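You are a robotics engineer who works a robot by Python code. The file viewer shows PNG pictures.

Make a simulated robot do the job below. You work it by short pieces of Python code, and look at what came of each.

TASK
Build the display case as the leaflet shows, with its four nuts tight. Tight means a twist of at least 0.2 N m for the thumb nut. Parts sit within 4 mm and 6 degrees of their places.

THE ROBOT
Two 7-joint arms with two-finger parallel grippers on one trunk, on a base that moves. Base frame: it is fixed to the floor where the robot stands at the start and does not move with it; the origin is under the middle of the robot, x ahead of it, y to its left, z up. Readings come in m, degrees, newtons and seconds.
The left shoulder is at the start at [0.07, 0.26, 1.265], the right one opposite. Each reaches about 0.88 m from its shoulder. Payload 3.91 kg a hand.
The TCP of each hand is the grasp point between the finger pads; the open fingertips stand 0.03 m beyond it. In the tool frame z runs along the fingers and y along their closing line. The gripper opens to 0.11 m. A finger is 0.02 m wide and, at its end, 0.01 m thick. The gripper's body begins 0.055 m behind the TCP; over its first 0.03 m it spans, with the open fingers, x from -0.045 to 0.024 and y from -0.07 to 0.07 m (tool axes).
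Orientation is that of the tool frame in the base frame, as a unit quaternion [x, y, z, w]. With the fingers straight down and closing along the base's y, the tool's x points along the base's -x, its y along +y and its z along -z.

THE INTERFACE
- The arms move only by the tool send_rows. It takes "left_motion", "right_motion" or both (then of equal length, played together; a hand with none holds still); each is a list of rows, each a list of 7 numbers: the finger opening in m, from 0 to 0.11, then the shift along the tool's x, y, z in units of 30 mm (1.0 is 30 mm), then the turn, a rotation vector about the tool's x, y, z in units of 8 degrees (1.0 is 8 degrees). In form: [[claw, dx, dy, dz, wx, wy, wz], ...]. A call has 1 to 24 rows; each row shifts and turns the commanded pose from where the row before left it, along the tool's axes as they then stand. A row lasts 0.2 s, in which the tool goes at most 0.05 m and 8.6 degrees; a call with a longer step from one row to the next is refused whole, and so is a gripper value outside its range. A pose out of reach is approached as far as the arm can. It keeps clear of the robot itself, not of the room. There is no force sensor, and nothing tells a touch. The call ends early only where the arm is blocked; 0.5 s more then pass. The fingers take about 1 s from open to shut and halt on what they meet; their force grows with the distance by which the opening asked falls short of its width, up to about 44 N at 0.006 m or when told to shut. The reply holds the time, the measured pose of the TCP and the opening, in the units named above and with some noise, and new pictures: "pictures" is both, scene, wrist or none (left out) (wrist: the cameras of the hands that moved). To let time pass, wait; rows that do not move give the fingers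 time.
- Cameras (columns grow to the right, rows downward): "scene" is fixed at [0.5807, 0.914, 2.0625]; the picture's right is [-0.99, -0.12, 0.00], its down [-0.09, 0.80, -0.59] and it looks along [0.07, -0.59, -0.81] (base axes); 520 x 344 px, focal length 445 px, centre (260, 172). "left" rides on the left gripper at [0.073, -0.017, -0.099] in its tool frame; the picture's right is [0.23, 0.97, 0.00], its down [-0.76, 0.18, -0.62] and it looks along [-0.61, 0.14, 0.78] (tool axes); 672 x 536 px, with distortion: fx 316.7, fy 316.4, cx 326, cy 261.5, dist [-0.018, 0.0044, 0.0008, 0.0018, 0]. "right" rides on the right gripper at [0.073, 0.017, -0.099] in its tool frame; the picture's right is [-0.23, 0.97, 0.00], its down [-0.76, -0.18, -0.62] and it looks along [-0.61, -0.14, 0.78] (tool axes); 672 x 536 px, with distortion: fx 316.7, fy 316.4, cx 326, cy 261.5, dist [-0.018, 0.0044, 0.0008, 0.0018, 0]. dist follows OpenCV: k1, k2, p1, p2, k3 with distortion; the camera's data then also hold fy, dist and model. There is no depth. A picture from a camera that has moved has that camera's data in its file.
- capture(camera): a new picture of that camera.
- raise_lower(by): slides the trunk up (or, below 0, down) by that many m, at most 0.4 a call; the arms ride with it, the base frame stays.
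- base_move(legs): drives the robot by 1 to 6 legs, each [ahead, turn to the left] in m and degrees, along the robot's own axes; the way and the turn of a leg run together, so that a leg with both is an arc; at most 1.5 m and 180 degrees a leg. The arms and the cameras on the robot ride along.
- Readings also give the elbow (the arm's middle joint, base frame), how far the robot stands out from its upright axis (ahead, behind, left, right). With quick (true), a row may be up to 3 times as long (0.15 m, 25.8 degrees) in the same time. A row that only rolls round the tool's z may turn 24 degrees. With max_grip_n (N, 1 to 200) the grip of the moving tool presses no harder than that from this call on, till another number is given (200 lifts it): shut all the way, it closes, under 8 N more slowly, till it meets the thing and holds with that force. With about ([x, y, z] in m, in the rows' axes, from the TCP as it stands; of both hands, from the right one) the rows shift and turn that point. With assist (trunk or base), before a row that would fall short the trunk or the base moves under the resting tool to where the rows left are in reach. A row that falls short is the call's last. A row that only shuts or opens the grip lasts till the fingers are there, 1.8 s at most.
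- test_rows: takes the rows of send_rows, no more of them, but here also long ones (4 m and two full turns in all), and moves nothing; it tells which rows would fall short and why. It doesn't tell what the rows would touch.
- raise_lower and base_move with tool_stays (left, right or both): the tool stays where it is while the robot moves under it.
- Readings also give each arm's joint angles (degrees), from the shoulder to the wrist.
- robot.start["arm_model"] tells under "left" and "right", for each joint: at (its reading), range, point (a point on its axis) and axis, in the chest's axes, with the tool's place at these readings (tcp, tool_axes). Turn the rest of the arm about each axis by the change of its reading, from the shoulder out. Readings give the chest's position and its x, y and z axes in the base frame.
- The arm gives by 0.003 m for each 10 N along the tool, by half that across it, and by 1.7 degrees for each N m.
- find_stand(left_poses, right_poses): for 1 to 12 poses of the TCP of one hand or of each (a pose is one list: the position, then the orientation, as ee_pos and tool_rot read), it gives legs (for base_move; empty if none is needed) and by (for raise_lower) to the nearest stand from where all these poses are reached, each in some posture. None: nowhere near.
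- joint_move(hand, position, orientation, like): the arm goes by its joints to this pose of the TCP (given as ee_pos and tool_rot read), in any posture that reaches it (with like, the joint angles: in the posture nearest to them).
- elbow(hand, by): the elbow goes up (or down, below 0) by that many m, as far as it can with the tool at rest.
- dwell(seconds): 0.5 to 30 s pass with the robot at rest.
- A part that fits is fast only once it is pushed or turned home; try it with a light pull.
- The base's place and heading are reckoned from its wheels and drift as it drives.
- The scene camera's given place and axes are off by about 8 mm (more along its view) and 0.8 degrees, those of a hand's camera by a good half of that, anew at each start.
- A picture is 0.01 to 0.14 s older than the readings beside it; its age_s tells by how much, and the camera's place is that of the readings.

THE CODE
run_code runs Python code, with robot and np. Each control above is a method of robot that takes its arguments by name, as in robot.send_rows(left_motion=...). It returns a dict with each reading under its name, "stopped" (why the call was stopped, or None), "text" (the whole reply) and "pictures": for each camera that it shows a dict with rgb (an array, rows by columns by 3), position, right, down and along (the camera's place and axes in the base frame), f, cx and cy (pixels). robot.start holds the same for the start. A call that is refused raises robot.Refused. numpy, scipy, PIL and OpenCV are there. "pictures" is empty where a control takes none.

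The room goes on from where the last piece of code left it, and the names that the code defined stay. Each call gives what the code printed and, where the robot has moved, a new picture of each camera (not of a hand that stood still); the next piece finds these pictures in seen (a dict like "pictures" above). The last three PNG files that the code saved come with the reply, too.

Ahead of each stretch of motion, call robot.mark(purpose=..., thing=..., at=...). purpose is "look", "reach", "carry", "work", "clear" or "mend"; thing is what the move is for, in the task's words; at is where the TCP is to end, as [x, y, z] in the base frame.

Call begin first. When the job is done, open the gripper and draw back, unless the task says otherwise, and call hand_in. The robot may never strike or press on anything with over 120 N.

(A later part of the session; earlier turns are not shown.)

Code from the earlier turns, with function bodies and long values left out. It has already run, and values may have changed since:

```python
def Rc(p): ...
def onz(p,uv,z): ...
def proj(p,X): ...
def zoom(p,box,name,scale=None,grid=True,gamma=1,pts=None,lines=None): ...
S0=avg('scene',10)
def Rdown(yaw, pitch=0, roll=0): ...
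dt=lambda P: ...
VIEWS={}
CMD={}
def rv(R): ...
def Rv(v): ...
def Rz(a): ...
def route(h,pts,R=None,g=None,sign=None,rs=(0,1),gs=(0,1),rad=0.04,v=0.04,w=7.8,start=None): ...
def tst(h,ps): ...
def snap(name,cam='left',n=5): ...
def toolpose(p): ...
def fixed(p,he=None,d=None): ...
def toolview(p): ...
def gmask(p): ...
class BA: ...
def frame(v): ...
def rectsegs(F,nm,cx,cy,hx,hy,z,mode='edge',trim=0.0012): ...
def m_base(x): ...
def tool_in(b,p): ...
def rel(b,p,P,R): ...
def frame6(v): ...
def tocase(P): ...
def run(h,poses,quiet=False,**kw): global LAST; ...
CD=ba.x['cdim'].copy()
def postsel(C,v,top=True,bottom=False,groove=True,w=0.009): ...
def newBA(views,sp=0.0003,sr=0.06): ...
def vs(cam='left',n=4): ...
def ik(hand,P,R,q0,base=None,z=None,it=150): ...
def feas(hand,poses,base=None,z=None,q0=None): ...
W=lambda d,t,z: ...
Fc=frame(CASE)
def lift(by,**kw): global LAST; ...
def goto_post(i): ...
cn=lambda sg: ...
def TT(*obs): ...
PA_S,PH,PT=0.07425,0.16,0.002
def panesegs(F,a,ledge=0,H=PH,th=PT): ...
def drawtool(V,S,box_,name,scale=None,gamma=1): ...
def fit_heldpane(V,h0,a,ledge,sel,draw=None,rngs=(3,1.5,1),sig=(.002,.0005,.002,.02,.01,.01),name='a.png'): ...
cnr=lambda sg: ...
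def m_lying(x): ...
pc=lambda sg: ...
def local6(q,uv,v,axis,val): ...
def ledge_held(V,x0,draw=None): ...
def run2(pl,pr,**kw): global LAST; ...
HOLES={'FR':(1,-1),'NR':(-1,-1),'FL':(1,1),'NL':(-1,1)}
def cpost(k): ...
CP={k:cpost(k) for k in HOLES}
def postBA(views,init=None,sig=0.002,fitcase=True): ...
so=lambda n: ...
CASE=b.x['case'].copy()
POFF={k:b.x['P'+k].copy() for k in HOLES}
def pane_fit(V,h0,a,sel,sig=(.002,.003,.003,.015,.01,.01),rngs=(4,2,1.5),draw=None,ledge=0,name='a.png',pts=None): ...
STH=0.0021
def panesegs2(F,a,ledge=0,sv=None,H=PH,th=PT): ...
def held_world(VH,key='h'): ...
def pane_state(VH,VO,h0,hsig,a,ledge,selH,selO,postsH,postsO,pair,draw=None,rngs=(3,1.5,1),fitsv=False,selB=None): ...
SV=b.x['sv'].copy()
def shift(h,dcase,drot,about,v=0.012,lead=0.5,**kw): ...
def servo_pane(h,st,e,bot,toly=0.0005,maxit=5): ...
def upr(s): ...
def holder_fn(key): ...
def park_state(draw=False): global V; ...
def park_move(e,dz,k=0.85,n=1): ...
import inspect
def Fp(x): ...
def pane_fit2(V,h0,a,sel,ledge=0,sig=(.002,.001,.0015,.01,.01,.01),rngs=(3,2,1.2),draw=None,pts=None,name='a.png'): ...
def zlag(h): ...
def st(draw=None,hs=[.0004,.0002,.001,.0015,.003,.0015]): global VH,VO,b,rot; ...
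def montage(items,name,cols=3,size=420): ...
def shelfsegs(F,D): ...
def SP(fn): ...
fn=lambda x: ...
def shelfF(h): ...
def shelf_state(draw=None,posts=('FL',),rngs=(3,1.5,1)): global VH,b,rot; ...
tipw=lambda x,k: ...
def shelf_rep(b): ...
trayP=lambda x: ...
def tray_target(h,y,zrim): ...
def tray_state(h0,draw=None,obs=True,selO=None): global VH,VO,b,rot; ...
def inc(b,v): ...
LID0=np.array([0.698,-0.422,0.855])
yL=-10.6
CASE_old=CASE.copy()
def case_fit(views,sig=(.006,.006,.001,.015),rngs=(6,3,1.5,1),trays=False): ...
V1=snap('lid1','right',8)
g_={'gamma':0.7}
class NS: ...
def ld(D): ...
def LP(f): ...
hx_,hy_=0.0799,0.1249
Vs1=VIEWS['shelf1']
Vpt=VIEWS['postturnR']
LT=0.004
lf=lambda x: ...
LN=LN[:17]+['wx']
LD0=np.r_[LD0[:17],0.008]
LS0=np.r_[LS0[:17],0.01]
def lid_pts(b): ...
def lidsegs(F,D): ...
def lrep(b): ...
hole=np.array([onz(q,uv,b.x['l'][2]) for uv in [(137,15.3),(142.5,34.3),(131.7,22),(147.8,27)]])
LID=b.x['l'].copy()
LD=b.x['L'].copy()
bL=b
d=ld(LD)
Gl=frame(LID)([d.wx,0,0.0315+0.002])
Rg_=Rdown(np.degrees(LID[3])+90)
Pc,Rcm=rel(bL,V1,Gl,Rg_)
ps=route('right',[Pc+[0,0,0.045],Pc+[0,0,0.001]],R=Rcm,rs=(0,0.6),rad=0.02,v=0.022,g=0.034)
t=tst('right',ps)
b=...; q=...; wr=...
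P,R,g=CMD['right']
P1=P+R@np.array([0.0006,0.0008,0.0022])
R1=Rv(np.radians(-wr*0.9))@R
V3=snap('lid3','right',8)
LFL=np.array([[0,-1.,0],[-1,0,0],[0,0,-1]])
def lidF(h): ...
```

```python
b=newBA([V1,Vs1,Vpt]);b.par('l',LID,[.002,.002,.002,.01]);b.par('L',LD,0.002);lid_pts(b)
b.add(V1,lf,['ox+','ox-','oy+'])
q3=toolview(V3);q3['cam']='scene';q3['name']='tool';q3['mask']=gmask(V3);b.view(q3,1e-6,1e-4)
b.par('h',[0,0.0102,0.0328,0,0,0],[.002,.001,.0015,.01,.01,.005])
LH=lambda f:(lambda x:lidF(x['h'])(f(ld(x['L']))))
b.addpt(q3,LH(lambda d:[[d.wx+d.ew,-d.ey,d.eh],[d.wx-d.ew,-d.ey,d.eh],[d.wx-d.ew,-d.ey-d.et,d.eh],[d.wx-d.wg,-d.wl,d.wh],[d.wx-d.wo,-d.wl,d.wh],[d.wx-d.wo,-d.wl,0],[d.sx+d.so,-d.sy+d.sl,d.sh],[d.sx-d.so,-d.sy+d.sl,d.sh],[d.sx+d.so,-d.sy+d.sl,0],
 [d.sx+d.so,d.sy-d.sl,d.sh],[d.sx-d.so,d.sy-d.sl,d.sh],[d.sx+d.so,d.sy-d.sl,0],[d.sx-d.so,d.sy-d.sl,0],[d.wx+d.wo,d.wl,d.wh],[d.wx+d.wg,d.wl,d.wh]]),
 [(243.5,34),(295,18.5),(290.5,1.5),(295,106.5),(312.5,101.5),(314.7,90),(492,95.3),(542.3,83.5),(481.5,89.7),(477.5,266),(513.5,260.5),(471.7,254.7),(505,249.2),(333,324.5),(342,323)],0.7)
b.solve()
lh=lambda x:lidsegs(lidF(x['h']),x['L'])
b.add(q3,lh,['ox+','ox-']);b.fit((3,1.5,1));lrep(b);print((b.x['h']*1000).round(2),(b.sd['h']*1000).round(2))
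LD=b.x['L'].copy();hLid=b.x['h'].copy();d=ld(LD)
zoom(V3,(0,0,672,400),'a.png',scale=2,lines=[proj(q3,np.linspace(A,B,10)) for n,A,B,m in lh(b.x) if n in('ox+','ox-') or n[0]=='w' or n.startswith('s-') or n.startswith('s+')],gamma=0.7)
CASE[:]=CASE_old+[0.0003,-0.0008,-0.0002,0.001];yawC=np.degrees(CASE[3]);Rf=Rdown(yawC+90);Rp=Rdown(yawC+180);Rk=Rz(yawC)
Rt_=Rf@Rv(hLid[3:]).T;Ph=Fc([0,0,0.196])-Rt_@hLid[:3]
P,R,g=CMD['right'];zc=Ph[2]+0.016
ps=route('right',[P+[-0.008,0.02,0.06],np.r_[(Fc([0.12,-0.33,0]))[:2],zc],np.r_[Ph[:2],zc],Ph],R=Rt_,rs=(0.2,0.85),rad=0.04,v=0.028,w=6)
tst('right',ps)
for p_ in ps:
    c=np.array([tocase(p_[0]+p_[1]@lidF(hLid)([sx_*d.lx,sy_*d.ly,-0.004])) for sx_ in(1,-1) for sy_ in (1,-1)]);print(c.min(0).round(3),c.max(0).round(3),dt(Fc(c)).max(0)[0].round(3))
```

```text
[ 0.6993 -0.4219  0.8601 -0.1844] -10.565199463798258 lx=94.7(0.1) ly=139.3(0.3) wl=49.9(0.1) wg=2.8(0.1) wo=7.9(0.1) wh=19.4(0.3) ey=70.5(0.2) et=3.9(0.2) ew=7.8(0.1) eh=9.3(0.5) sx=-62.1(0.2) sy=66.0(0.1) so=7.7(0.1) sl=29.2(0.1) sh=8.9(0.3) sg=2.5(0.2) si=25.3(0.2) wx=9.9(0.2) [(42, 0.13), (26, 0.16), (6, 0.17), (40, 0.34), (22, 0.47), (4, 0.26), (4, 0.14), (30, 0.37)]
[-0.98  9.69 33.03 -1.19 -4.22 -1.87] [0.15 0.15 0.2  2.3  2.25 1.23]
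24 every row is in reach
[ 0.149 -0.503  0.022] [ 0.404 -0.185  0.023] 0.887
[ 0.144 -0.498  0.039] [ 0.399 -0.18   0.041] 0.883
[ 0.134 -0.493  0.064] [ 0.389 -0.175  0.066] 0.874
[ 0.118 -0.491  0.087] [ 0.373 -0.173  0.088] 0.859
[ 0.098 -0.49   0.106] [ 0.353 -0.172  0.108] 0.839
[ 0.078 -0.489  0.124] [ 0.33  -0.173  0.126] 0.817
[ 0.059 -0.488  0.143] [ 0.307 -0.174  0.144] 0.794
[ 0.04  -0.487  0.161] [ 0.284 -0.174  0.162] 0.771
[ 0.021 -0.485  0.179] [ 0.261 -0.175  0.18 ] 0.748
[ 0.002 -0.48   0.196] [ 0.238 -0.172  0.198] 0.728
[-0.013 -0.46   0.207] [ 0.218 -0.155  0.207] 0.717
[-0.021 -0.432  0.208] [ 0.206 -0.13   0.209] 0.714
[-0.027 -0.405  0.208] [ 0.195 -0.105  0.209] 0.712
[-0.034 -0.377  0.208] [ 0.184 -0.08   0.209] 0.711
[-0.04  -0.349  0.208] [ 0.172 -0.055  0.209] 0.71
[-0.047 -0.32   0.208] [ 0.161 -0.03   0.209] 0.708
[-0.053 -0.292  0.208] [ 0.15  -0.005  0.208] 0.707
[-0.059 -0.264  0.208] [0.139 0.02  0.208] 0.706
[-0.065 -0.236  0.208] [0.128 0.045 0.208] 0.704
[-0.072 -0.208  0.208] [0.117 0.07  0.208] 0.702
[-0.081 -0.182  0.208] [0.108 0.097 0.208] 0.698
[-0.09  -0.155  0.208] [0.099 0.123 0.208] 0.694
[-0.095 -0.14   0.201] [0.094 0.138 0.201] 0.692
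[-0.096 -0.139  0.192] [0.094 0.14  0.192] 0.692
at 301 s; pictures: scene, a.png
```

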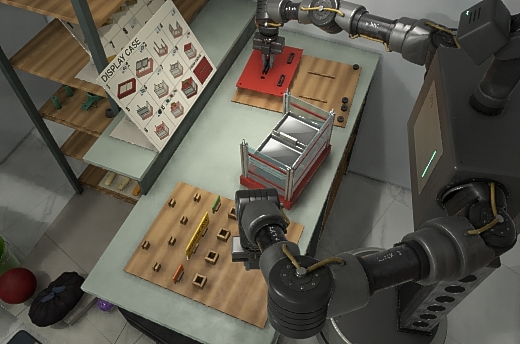

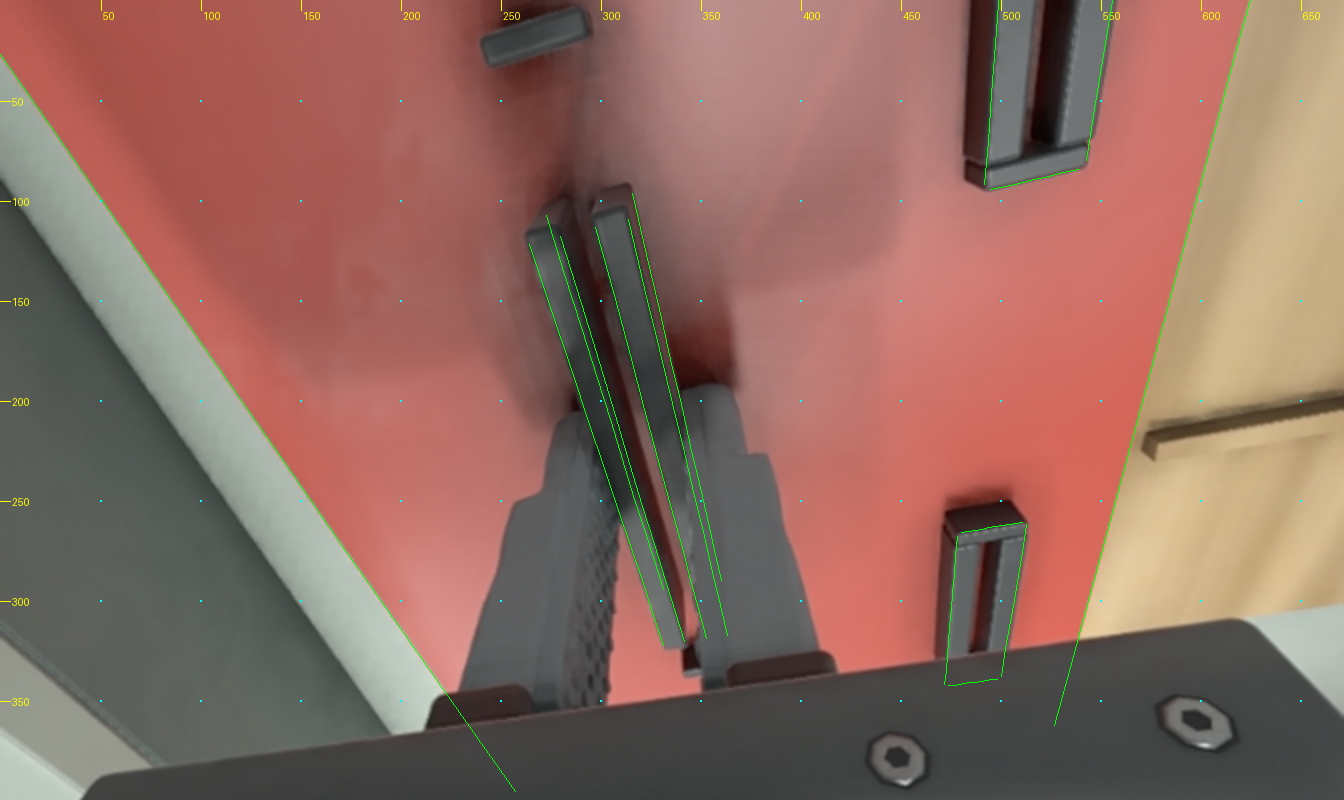

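```python
run('right',ps)
VH=vs('right',6);Sx=snap('lidhoverS','scene',30)
def lid_in_hand(V,h0):
    q=toolview(V);q['cam']='scene';q['name']='tool';q['mask']=gmask(V)
    b=BA();b.par('h',h0,[.002,.001,.003,.01,.02,.005]);b.view(q,1e-6,1e-4)
    b.add(q,lambda x:lidsegs(lidF(x['h']),LD),['ox+','ox-','s-y+','sb-x+','sb+x+','sb+y-']);b.fit((4,2,1.2))
    print('lid in hand',(b.x['h']*1000).round(2),[(len(d),round(float(np.sqrt(np.mean(d**2))),2)) for d in b.res(b.x,True)]);return b.x['h'].copy()
h3=lid_in_hand(V3,hLid);h4=lid_in_hand(VH,hLid)
Pt,Rt=toolpose(VH);print('FK lid centre',(tocase(Pt+Rt@hLid[:3])*1000).round(1),np.degrees(rv(Rt@Rv(hLid[3:])@Rf.T)).round(2))
zoom(Sx,(225,75,345,215),'a.png',scale=8);zoom(VH,(0,0,672,400),'b.png',scale=2,gamma=0.7)
```

```text
right t 305.9 pos [0.6071, 0.0082, 1.1117] err mm [ 1.4  0.8 -0.6] deg [-0.17 -0.03 -0.13] grip 0.0163 q [115.2, 26.7, -115.3, 117.8, -68.3, 13.7, 113.4] chest z 1.318 
    cam-cmd [ 2.3  1.6 -0.8] [-0.15  0.15 -0.25]
lid in hand [-1.26  9.29 33.18 -6.4  -3.58 -4.47] [(58, 0.17)]
lid in hand [-1.22  9.37 33.19 -5.15 -4.51 -3.42] [(53, 0.17)]
FK lid centre [  0.2   2.6 195.7] [-0.15  0.15 -0.25]
at 306 s; pictures: scene, right, a.png, b.png
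```

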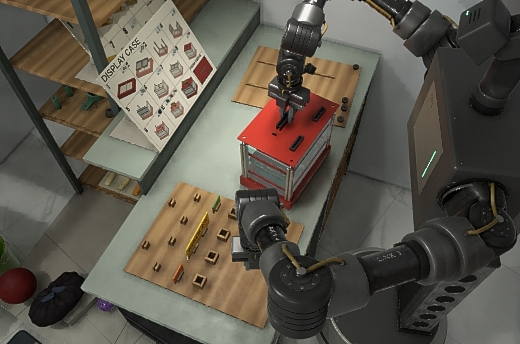

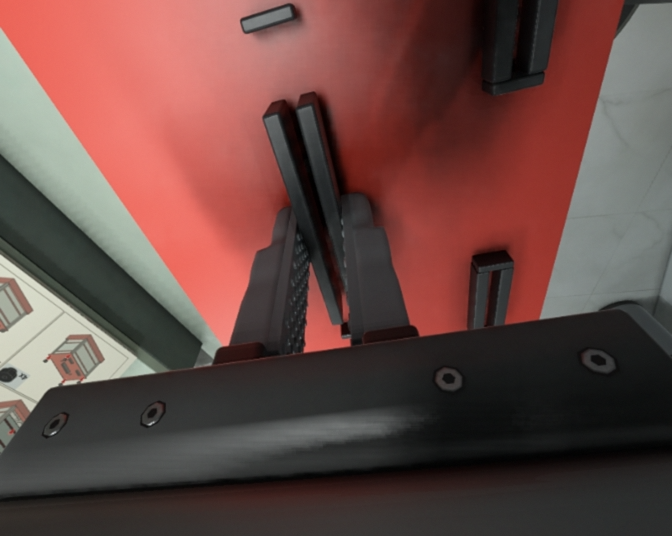

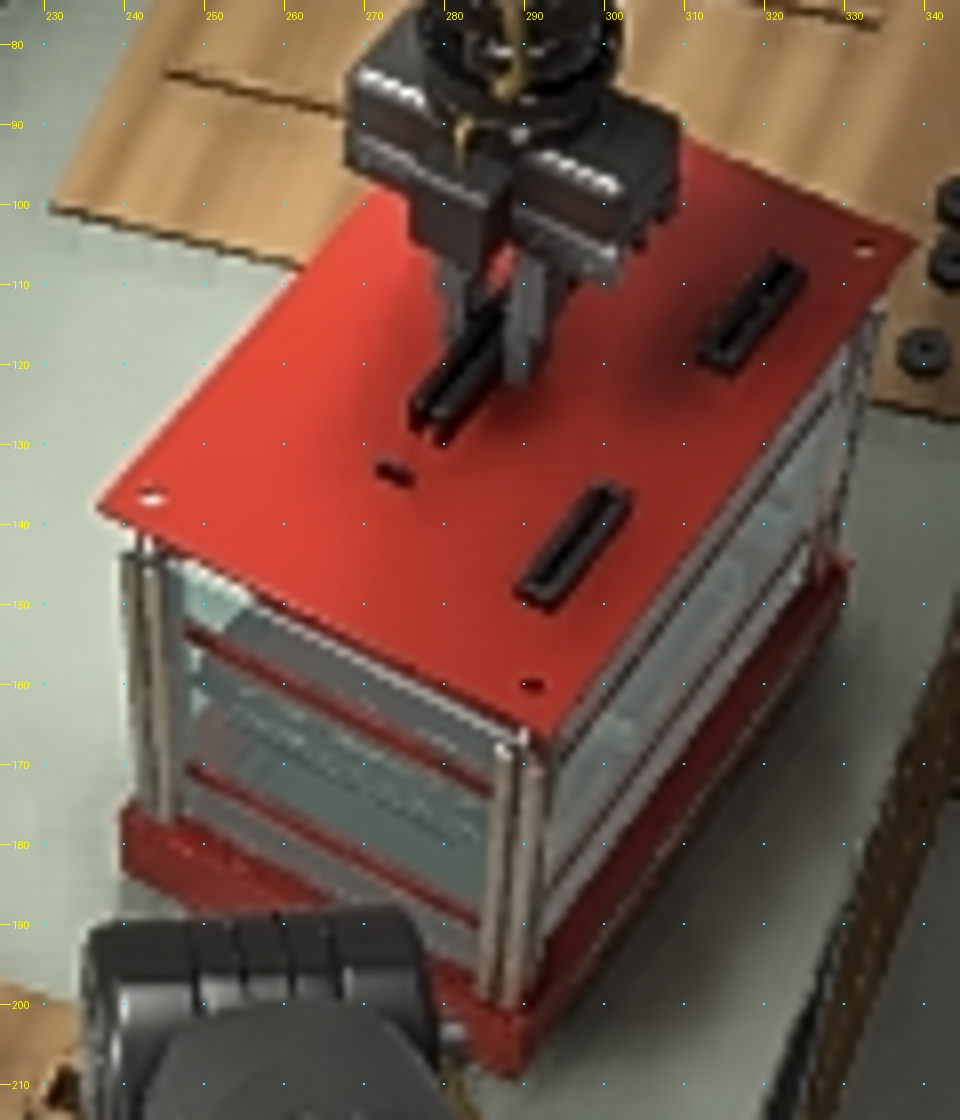

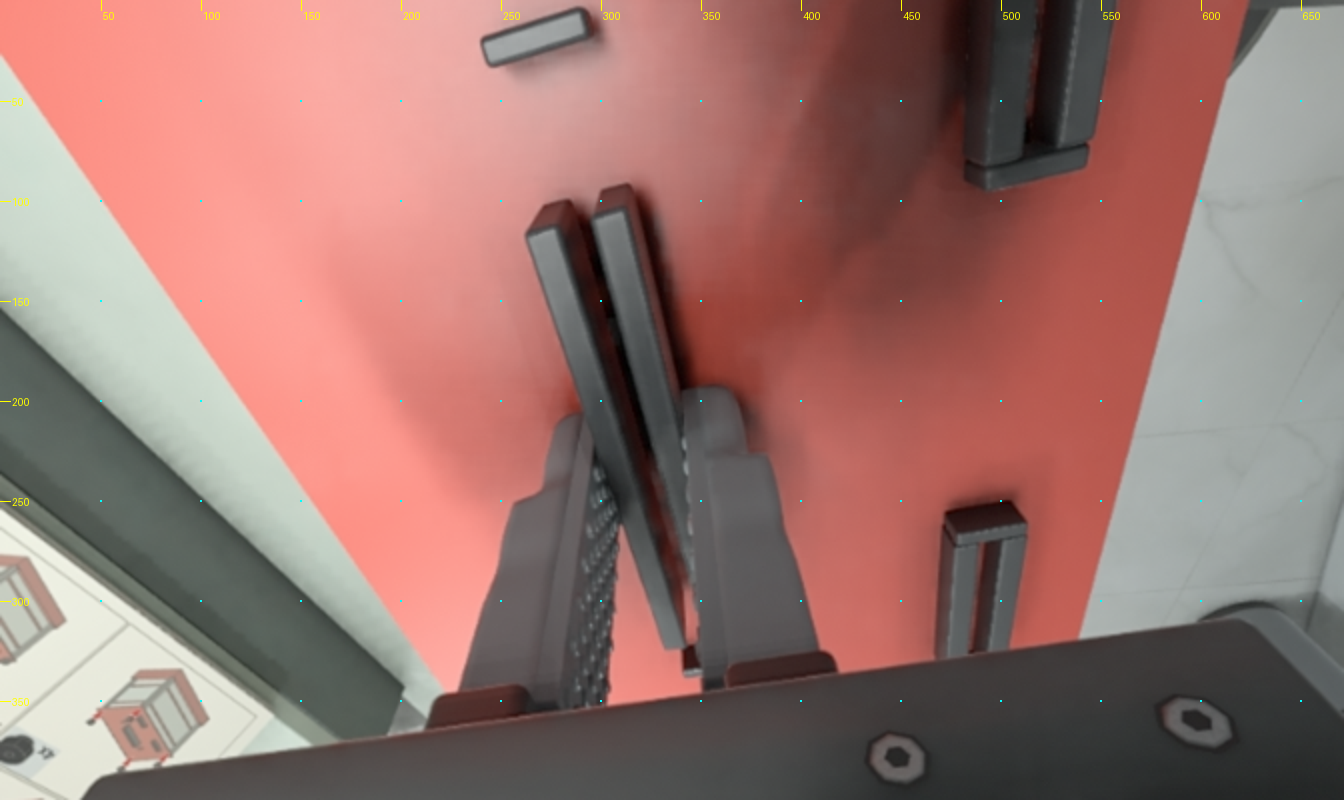

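```python
Sa=VIEWS['postturnS'];Sa['d']=S0['d']
def scene_lid(Sb,draw=True,sel=('ox+','ox-','oy-','uy+'),zsig=0.0007):
    Sb['d']=S0['d'];A=dict(Sa);Bv=dict(Sb);A['name']=Bv['name']='sc';A.pop('f32',None);Bv.pop('f32',None)
    b=BA();b.view(A,0.003,0.15);b.par('case',CASE,1e-6);b.par('cdim',CD,1e-6)
    for k in HOLES: b.par('P'+k,POFF[k],[.0003,.0003,.0003,.01])
    q=b.posed(A)
    b.add(A,m_base,['ox+','ox-','oy+'])
    for k in HOLES: b.add(A,CP[k][1],[n for n in postsel(q['position'],CP[k][0](b.x)) if n[0]=='c'])
    b.addpt(A,lambda x:np.array([tipw(x,k) for k in TIPS]),list(TIPS.values()),0.25)
    Pt,Rt=toolpose(VH);o=Pt+Rt@hLid[:3];w=rv(Rt@Rv(hLid[3:])@Rf.T)
    b.par('lid',np.r_[o,w],[.004,.004,zsig,.003,.003,.01])
    LFw=lambda x:(lambda X:np.array(X,float)@(Rv(x['lid'][3:])@Rk).T+x['lid'][:3])
    b.add(Bv,lambda x:lidsegs(LFw(x),LD),list(sel));b.fit((2,1.2,0.8))
    F=LFw(b.x);E={k:(tocase(F([s[0]*hx_,s[1]*hy_,0]))-tocase(tipw(b.x,k))) for k,s in HOLES.items()}
    e=np.mean(list(E.values()),0);rot=np.degrees(Rk.T@b.x['lid'][3:]);print('lid top - stud tips',(e*1000).round(2),'rot',rot.round(2),'sd',(b.sd['lid']*1000).round(1),'cam',(b.x['v_sc']*1000).round(1),[(len(d),round(float(np.sqrt(np.mean(d**2))),2)) for d in b.res(b.x,True)])
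    if draw:
        q=b.posed(A)
        for V_,nm in ((A,'a.png'),(Bv,'b.png')):
            L=[proj(q,np.array([A_,B_])) for pp,f_,s_,sg in b.items if pp is V_ or pp['rgb'] is V_['rgb'] for n_,A_,B_,m_ in f_(b.x) if n_ in s_]
            U=proj(q,np.array([tipw(b.x,k) for k in HOLES])) if V_ is A else proj(q,F([[s[0]*hx_,s[1]*hy_,0] for s in HOLES.values()]))
            zoom(V_,(230,80,345,215),nm,scale=8,lines=L,pts=U,grid=False)
    return e,rot,b
qs=fixed(Sa);xx=dict(case=CASE,cdim=CD,**{'P'+k:POFF[k] for k in HOLES})
pp={k:proj(qs,tipw(xx,k))[0] for k in HOLES};print(pp)
montage([(Sa,pp[k].round().astype(int)+[0,2],8,{'pts':[pp[k]]}) for k in HOLES],'c.png',cols=2,size=560)
```

```text
{'FR': array([287.5229,  88.1525]), 'NR': array([332.4348, 107.8738]), 'FL': array([244.0025, 138.8994]), 'NL': array([291.5681, 162.705 ])}
at 306 s; pictures: c.png
```

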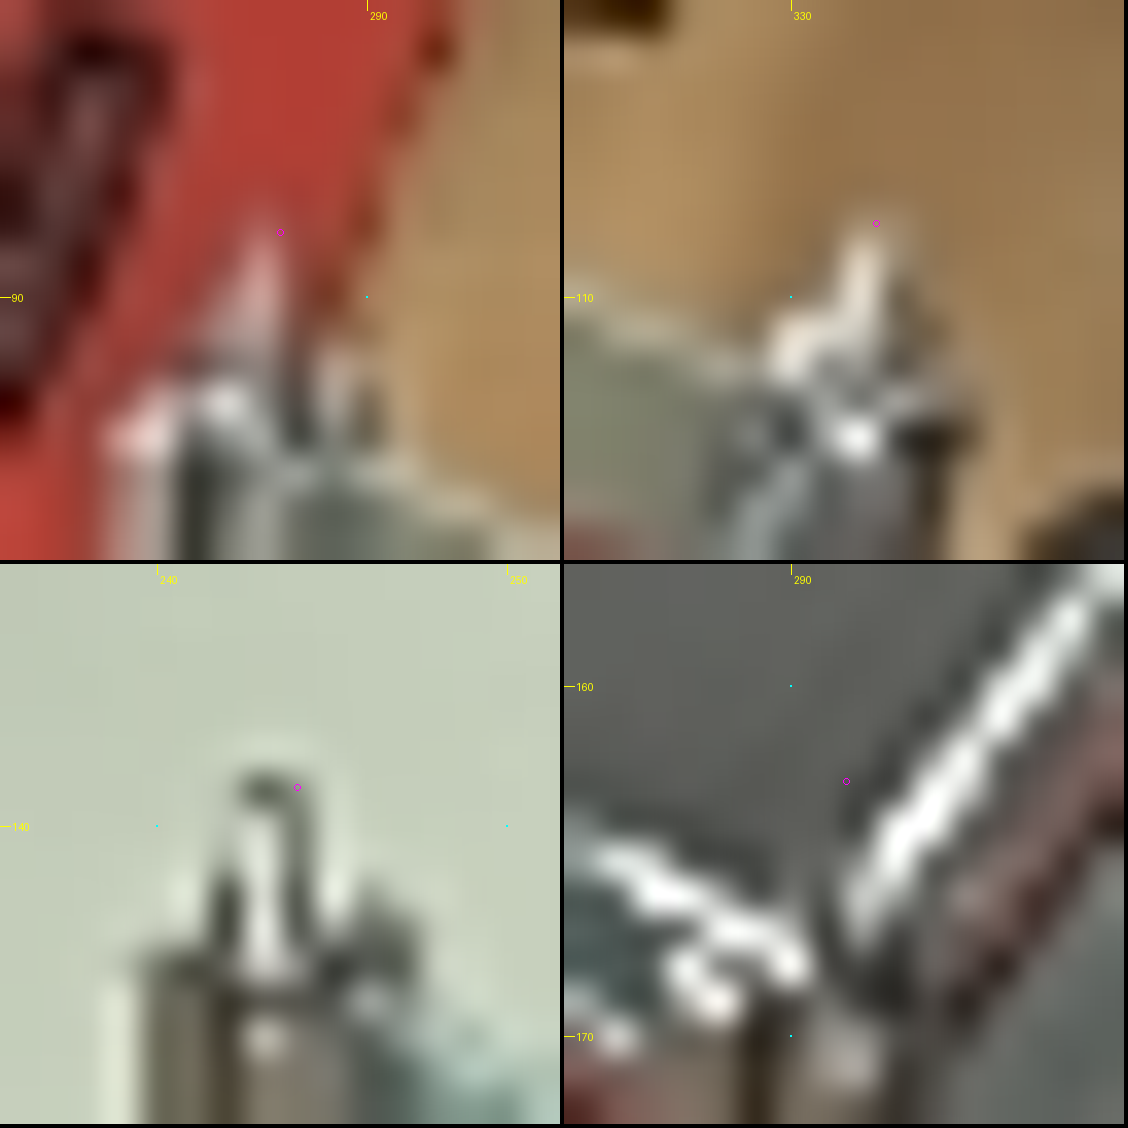

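```python
def stripes(x):
    F=frame(x['case']);S=[]
    for i,z in enumerate((PH-SV[0],PH-SV[1],SV[1],SV[0])):
        # silhouettes seen from the scene camera: upper edge on the far face, lower edge on the near face
        sgn=-1 if i%2==0 else 1
        S.append(('L%d'%i,F([-0.06,hy_+sgn*STH,z]),F([0.06,hy_+sgn*STH,z]),'edge'))
        S.append(('R%d'%i,F([-0.06,-hy_+sgn*STH,z]),F([0.06,-hy_+sgn*STH,z]),'edge'))
        S.append(('F%d'%i,F([-hx_-sgn*STH,-0.105,z]),F([-hx_-sgn*STH,0.105,z]),'edge'))
    return S
src=inspect.getsource(scene_lid).replace("b.addpt(A,lambda x:np.array([tipw(x,k) for k in TIPS]),list(TIPS.values()),0.25)","b.add(A,stripes,['L0','L1','L2','L3','F0','F1','R0','R1'])")
exec(src)
e,rot,b=scene_lid(Sx)
e,rot,b=scene_lid(Sx,draw=False,zsig=0.005)
```

```text
lid top - stud tips [-5.81  1.93 14.75] rot [-0.15  0.04  0.07] sd [0.7 1.  0.7 2.8 2.9 5.4] cam [-1.  -0.5 -0.9  0.   0.3 -0.7] [(18, 0.29), (8, 0.26), (9, 0.23), (10, 0.29), (5, 0.25), (39, 0.24), (30, 0.27)]
lid top - stud tips [-5.81  0.55 12.82] rot [-0.16  0.05 -0.26] sd [0.8 2.5 2.9 2.9 2.9 6. ] cam [-1.2 -0.5 -0.9  0.   0.2 -0.5] [(18, 0.29), (8, 0.26), (9, 0.23), (10, 0.3), (5, 0.24), (40, 0.23), (30, 0.24)]
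at 306 s; pictures: a.png, b.png
```

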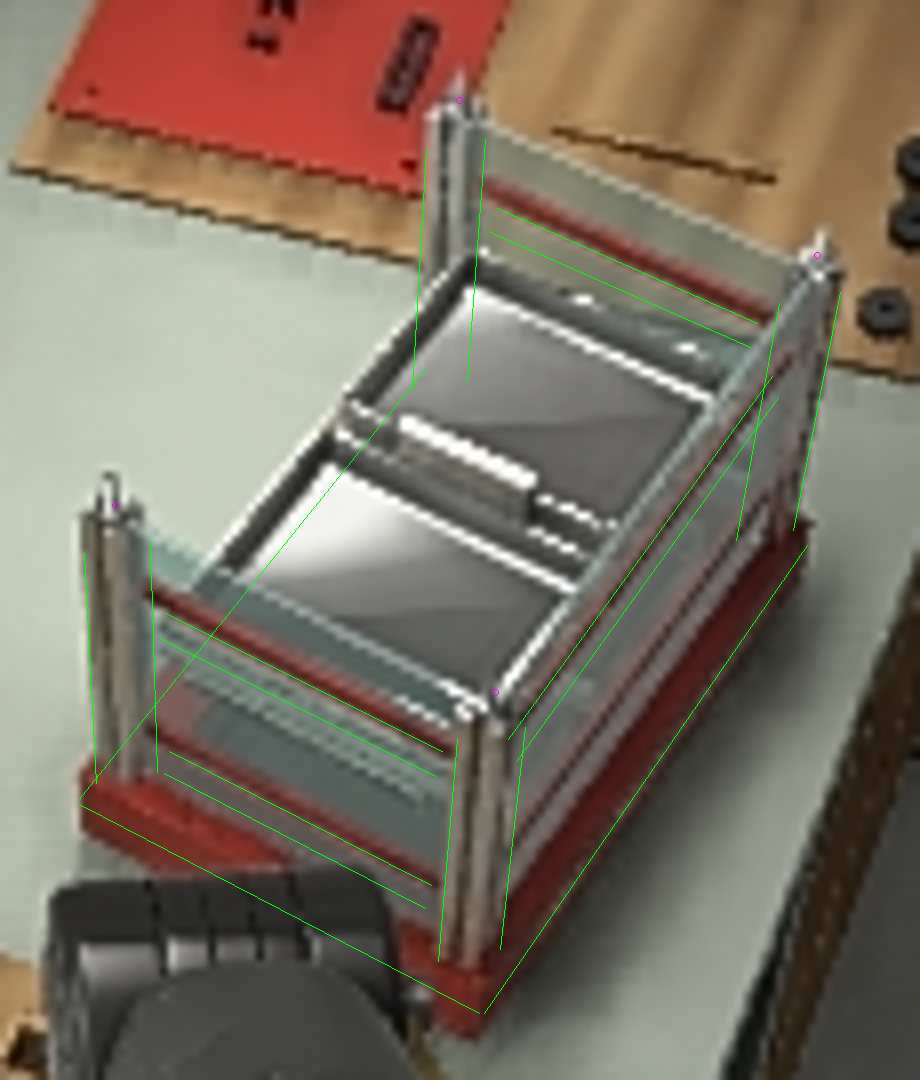

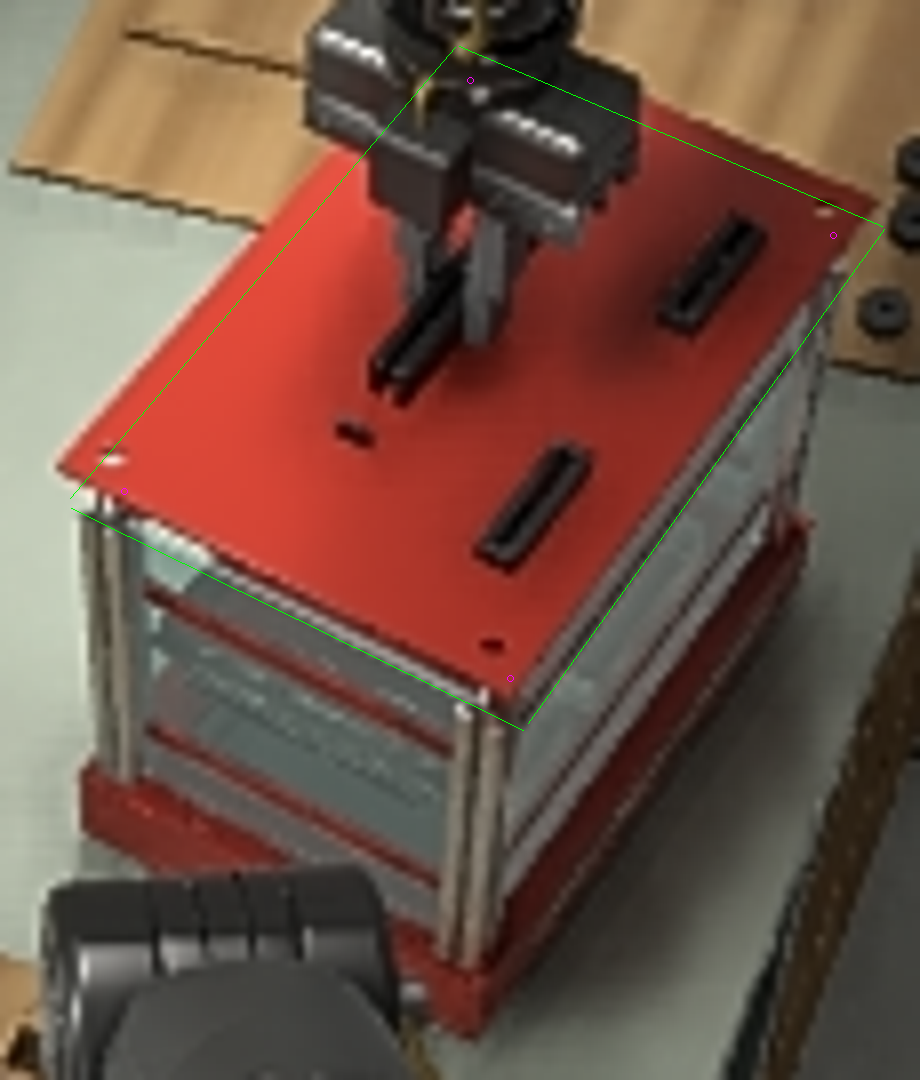

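```python
src2=src.replace("b=BA();b.view(A,0.003,0.15);","b=BA();b.view(A,0.003,0.15);b.par('v_sc',S0['d'],[.003]*3+[.003]*3);").replace("A.pop('f32',None);","A.pop('f32',None);A.pop('d');Bv.pop('d');")
exec(src2)
e,rot,b=scene_lid(Sx);print(S0['d'])
e2,rot2,b2=scene_lid(Sx,draw=False,zsig=0.005)
```

```text
lid top - stud tips [-0.09  2.54 14.86] rot [-0.24  0.06 -0.31] sd [0.7 1.  0.7 2.8 2.9 5.8] cam [ 0.5 -8.  -4.9  8.8  5.7  4.3] [(33, 0.25), (7, 0.34), (12, 0.23), (11, 0.27), (7, 0.27), (64, 0.29), (56, 0.2)]
[ 0.0001 -0.0061 -0.004   0.0096  0.0055  0.0042]
lid top - stud tips [-0.27  2.92 15.36] rot [-0.24  0.07 -0.3 ] sd [0.7 2.4 2.7 2.8 2.9 5.8] cam [ 0.5 -8.  -4.8  8.8  5.7  4.4] [(33, 0.25), (7, 0.34), (12, 0.23), (11, 0.27), (7, 0.27), (65, 0.29), (56, 0.2)]
at 306 s; pictures: a.png, b.png
```

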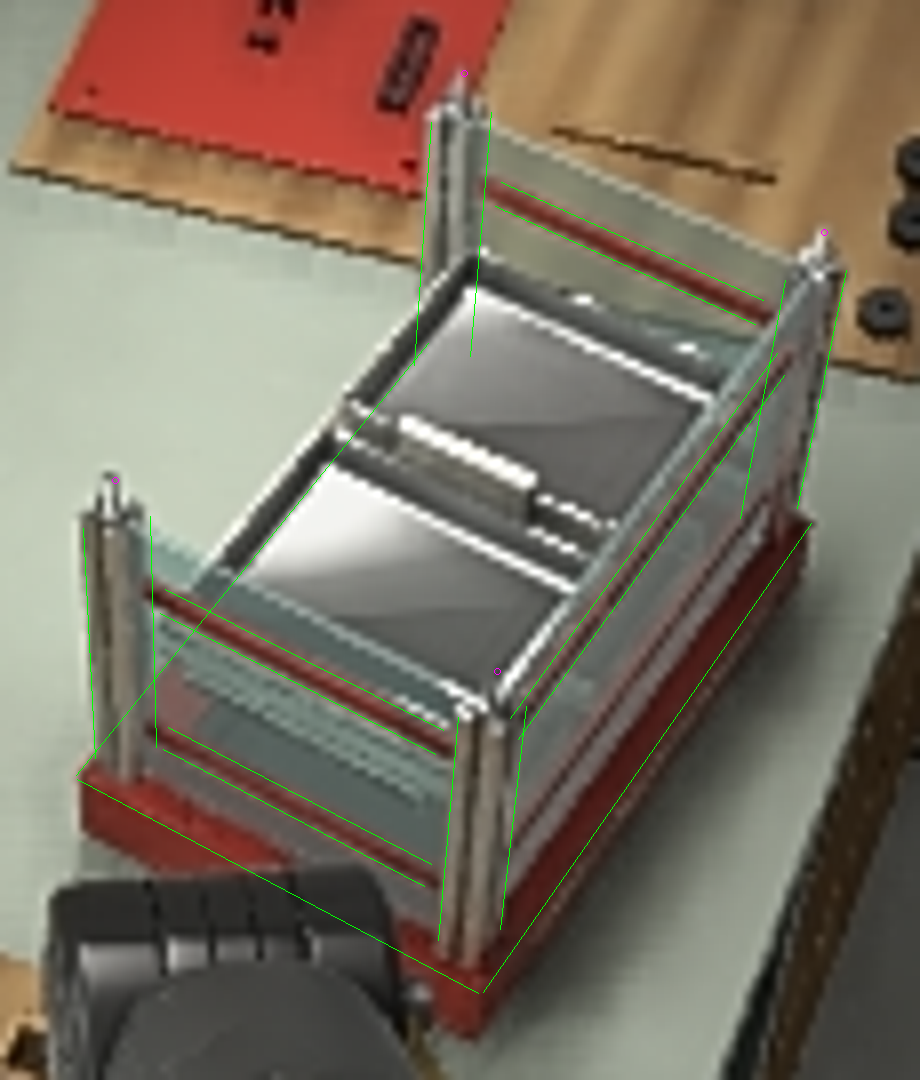

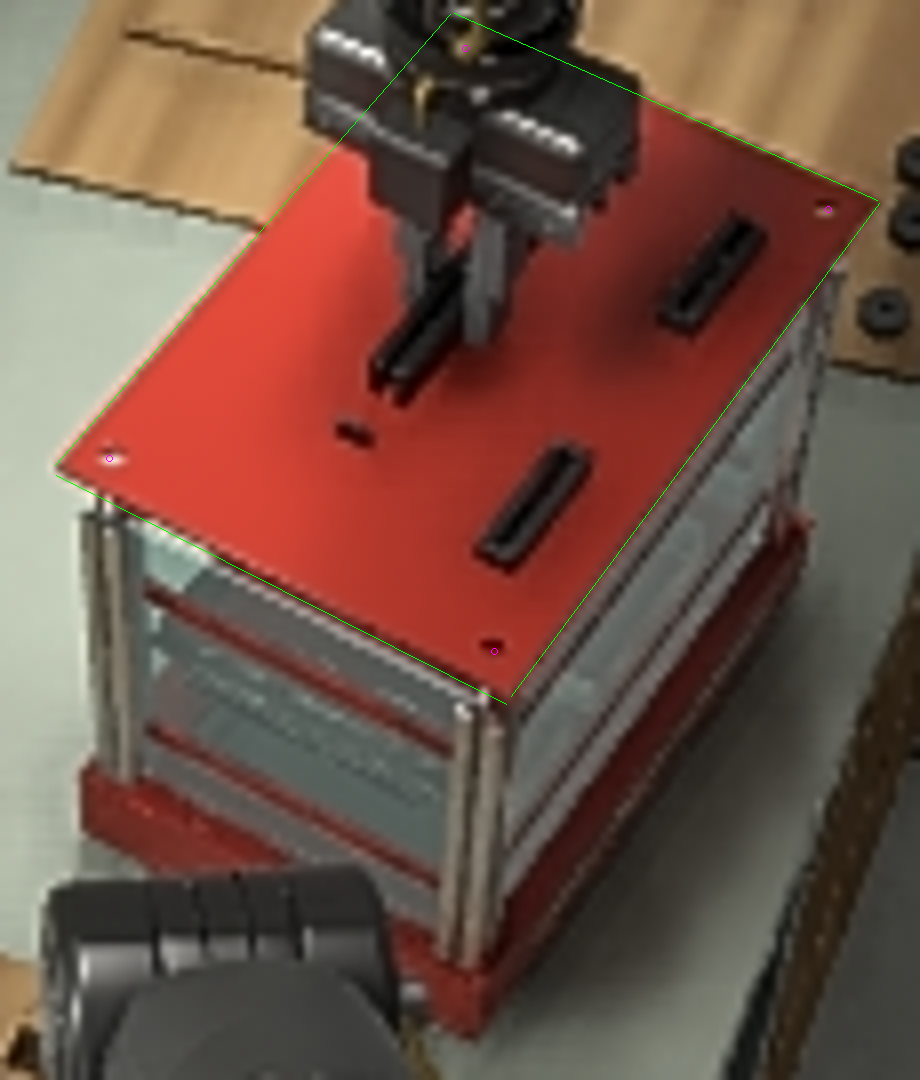

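```python
botL=hLid[:3].copy()
def lid_state(draw=False):
    global VH,rot
    VH=vs('right',3);Sb=vs('scene',20)
    Pt,Rt=toolpose(VH);fk=tocase(Pt+Rt@hLid[:3])-[0,0,0.181];fr=np.degrees(Rk.T@rv(Rt@Rv(hLid[3:])@Rf.T));print('FK',(fk*1000).round(1),fr.round(2),'lag',round(zlag('right')*1000,1))
    e,r_,b=scene_lid(Sb,draw=draw);rot=(r_+fr)/2;return (e+fk)/2
shift('right',[-0.0001,-0.0025,-0.0083],[0.18,-0.08,0.27],botL,v=0.006)
e=lid_state();print(e,rot)
```

```text
right t 307.0 pos [0.6057, 0.0072, 1.1045] err mm [1.2 2.1 0.5] deg [-0.29  0.12 -0.4 ] grip 0.0163 q [114.4, 26.8, -115.5, 118.3, -68.0, 12.6, 113.7] chest z 1.3179 
    cam-cmd [0.1 2.7 0.1] [-0.21  0.24 -0.52]
FK [-1.5  0.6  7.4] [-0.12  0.05 -0.25] lag -0.3
lid top - stud tips [-2.17  0.1   7.5 ] rot [-0.09  0.05 -0.29] sd [0.7 1.  0.7 2.8 2.9 5.7] cam [ 0.8 -7.3 -4.6  8.5  5.9  4.3] [(33, 0.26), (7, 0.35), (12, 0.24), (10, 0.26), (7, 0.26), (66, 0.3), (55, 0.12)]
[-0.0018  0.0003  0.0074] [-0.1013  0.0476 -0.2692]
at 307 s; pictures: scene, right
```

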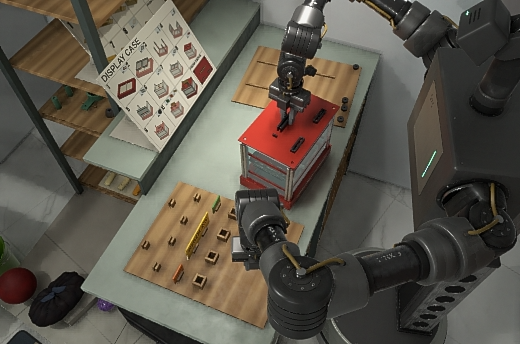

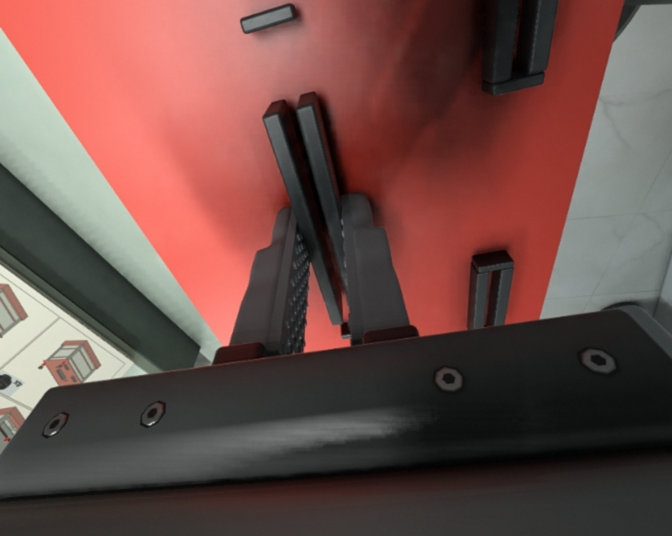

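```python
for it in range(3):
    shift('right',[-e[0]*.85,-e[1]*.85,-min(0.0018,max(e[2]-0.005,0.0002))],[0,0,-rot[2]*0.9],botL,quiet=True)
    e=lid_state()
    if np.hypot(e[0],e[1])+abs(np.radians(rot[2]))*0.148<0.001: break
else: it=9
if it<9:
    shift('right',[-e[0]*.5,-e[1]*.5,-0.0085],[0,0,-rot[2]*.4],botL,v=0.005)
    e=lid_state(True)
```

```text
FK [0.1 1.  4.7] [0.31 0.18 0.39] lag 0.5
lid top - stud tips [ 0.   -0.51  4.91] rot [0.32 0.17 0.3 ] sd [0.7 1.  0.7 2.8 2.9 5.7] cam [ 0.8 -7.3 -4.5  8.5  6.   4.4] [(33, 0.26), (7, 0.35), (12, 0.23), (9, 0.26), (7, 0.28), (65, 0.29), (54, 0.12)]
FK [0.1 0.4 3.3] [ 0.32 -0.01 -0.09] lag 1.8
lid top - stud tips [-0.25 -1.63  3.48] rot [ 0.33 -0.01 -0.2 ] sd [0.7 1.  0.7 2.8 2.9 5.6] cam [ 0.8 -7.3 -4.5  8.6  6.   4.4] [(33, 0.26), (7, 0.35), (12, 0.23), (9, 0.26), (7, 0.28), (65, 0.29), (59, 0.13)]
right t 309.3 pos [0.6067, 0.0069, 1.094] err mm [0.9 2.6 0.5] deg [ 0.54 -0.98 -0.23] grip 0.0164 q [113.0, 27.7, -115.8, 118.9, -67.2, 9.8, 113.3] chest z 1.3169 
    cam-cmd [-0.5 -0.4 -1. ] [ 0.4  -0.84 -0.36]
FK [ 0.6 -0.4 -3.8] [ 0.9  -0.67 -0.09] lag 0.2
lid top - stud tips [-0.15 -4.1  -3.51] rot [ 0.95 -0.68 -0.58] sd [0.7 1.  0.7 2.8 2.9 5.2] cam [ 0.7 -7.4 -5.1  8.4  6.4  4.9] [(34, 0.25), (7, 0.36), (12, 0.23), (10, 0.28), (7, 0.27), (64, 0.29), (39, 0.18)]
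at 309 s; pictures: scene, right, a.png, b.png
```

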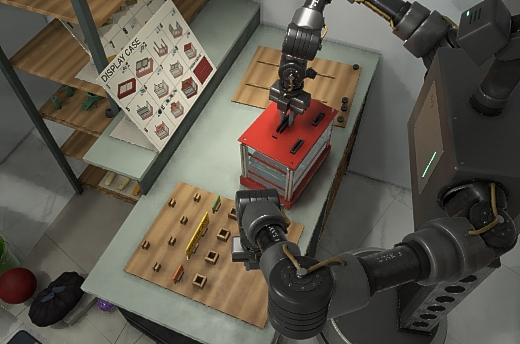

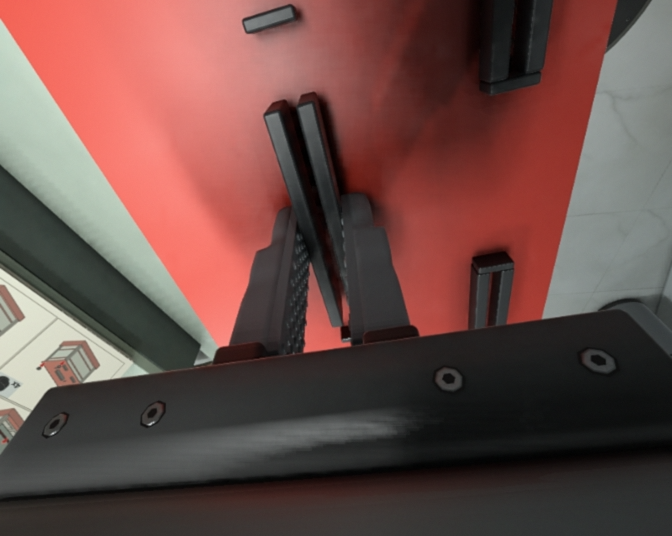

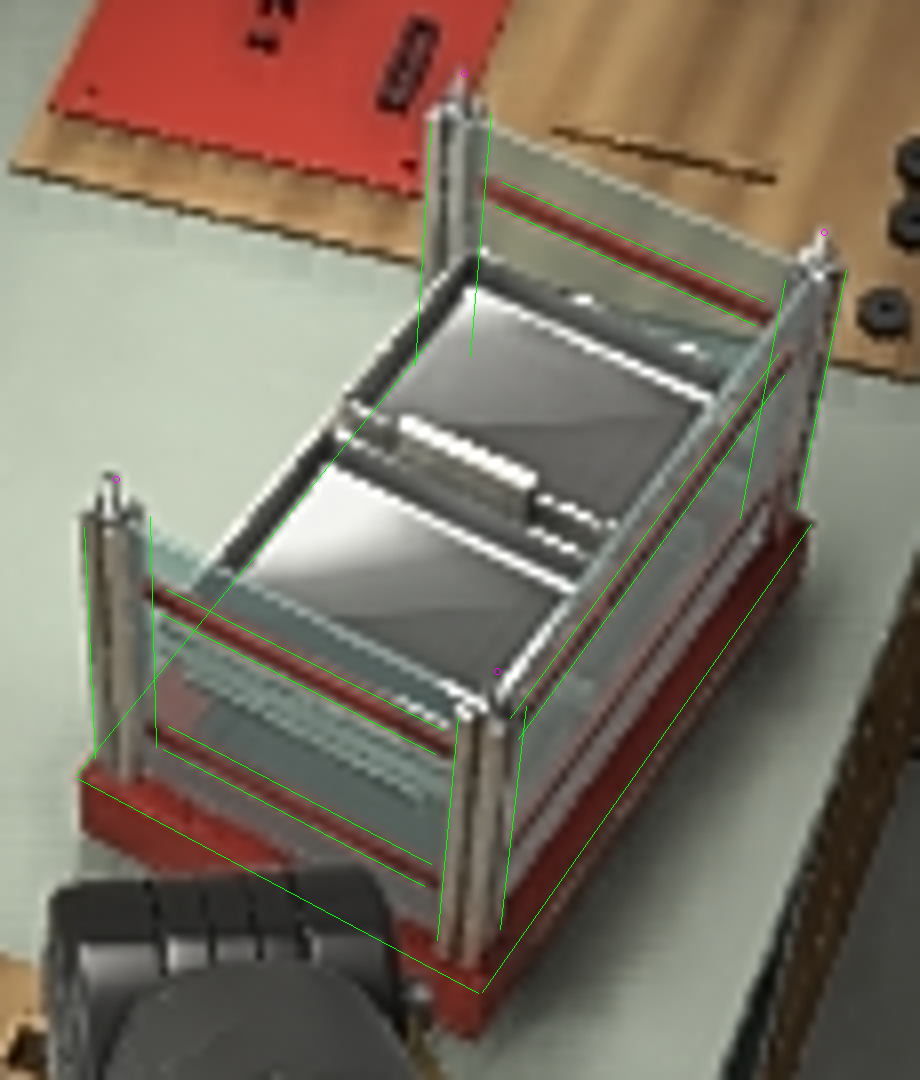

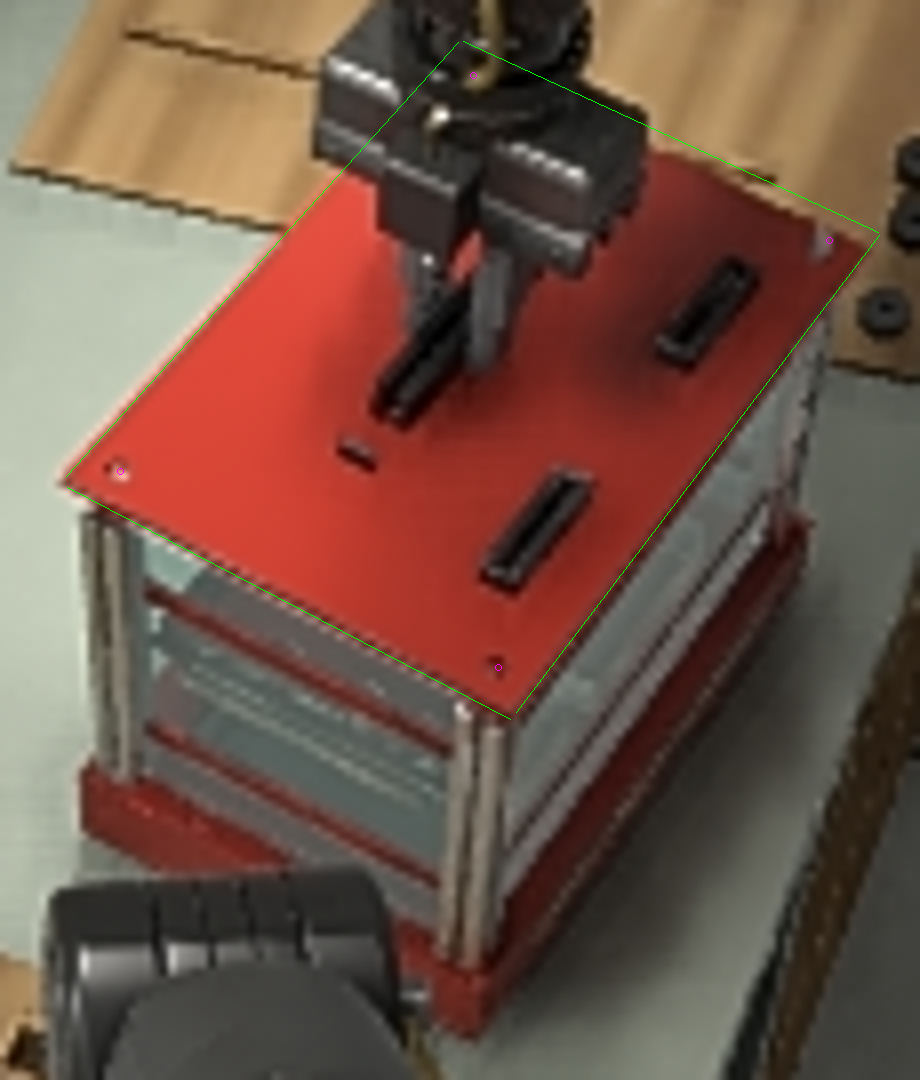

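```python
h5=lid_in_hand(VH,hLid+[0,0,0,0,0.0,0])
Vl=VIEWS['preturnL'];Vr=VIEWS['preturnR']
b=postBA([(Vl,[],None),(Vr,[],None)],POFF,0.0015);b.par('case',CASE_old,[.001,.001,.0005,.003])
tops=['t%d%+d'%(i,s_) for i in range(4) for s_ in (1,-1)]
for k in ('FL','NL'): b.add(Vl,CP[k][1],sorted(set(postsel(b.posed(Vl)['position'],CP[k][0](b.x))+tops)))
b.add(Vl,m_base,['ox+','oy+'])
for k in ('FR',): b.add(Vr,CP[k][1],postsel(b.posed(Vr)['position'],CP[k][0](b.x)))
b.add(Vr,CP['FL'][1],postsel(b.posed(Vr)['position'],CP['FL'][0](b.x)));b.add(Vr,m_base,['ox+','oy-'])
b.fit((4,2,1.2));print({k:(b.x['P'+k]*1000).round(2) for k in HOLES},{k:(b.sd['P'+k]*1000).round(2) for k in HOLES},b.x['case']-CASE_old)
b.draw(Vl,(210,0,550,220),'a.png')
print({k:(tocase(tipw(b.x,k))*1000).round(1) for k in HOLES},np.linalg.norm(tipw(b.x,'FL')-tipw(b.x,'NL')))
Sb=vs('scene',30)
montage([(Sa,(244,140),8),(Sb,(244,140),8),(Sa,(291,164),8),(Sb,(291,164),8),(Sa,(332,110),8),(Sb,(332,110),8)],'b.png',cols=2,size=400)
```

```text
lid in hand [ -1.59   9.19  33.28   2.99 -37.13  -2.6 ] [(52, 0.2)]
{'FR': array([ 2.33, -0.55, -0.45, -8.67]), 'NR': array([-0.1 , -0.15, -0.03, -0.17]), 'FL': array([ 1.93, -0.04, -0.22,  4.77]), 'NL': array([ 0.03,  0.28, -0.11, -4.13])} {'FR': array([ 0.4 ,  0.46,  0.3 , 10.19]), 'NR': array([ 1.5,  1.5,  0.3, 15. ]), 'FL': array([0.31, 0.4 , 0.29, 7.63]), 'NL': array([0.5 , 0.39, 0.29, 8.39])} [-0.     -0.0002 -0.0003 -0.0004]
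{'FR': array([  81.8, -125.2,  180.4]), 'NR': array([ -80.7, -124.5,  180.8]), 'FL': array([ 81.7, 125.1, 180.7]), 'NL': array([-80.2, 125.7, 180.8])} 0.1618488984171196
at 309 s; pictures: a.png, b.png
```

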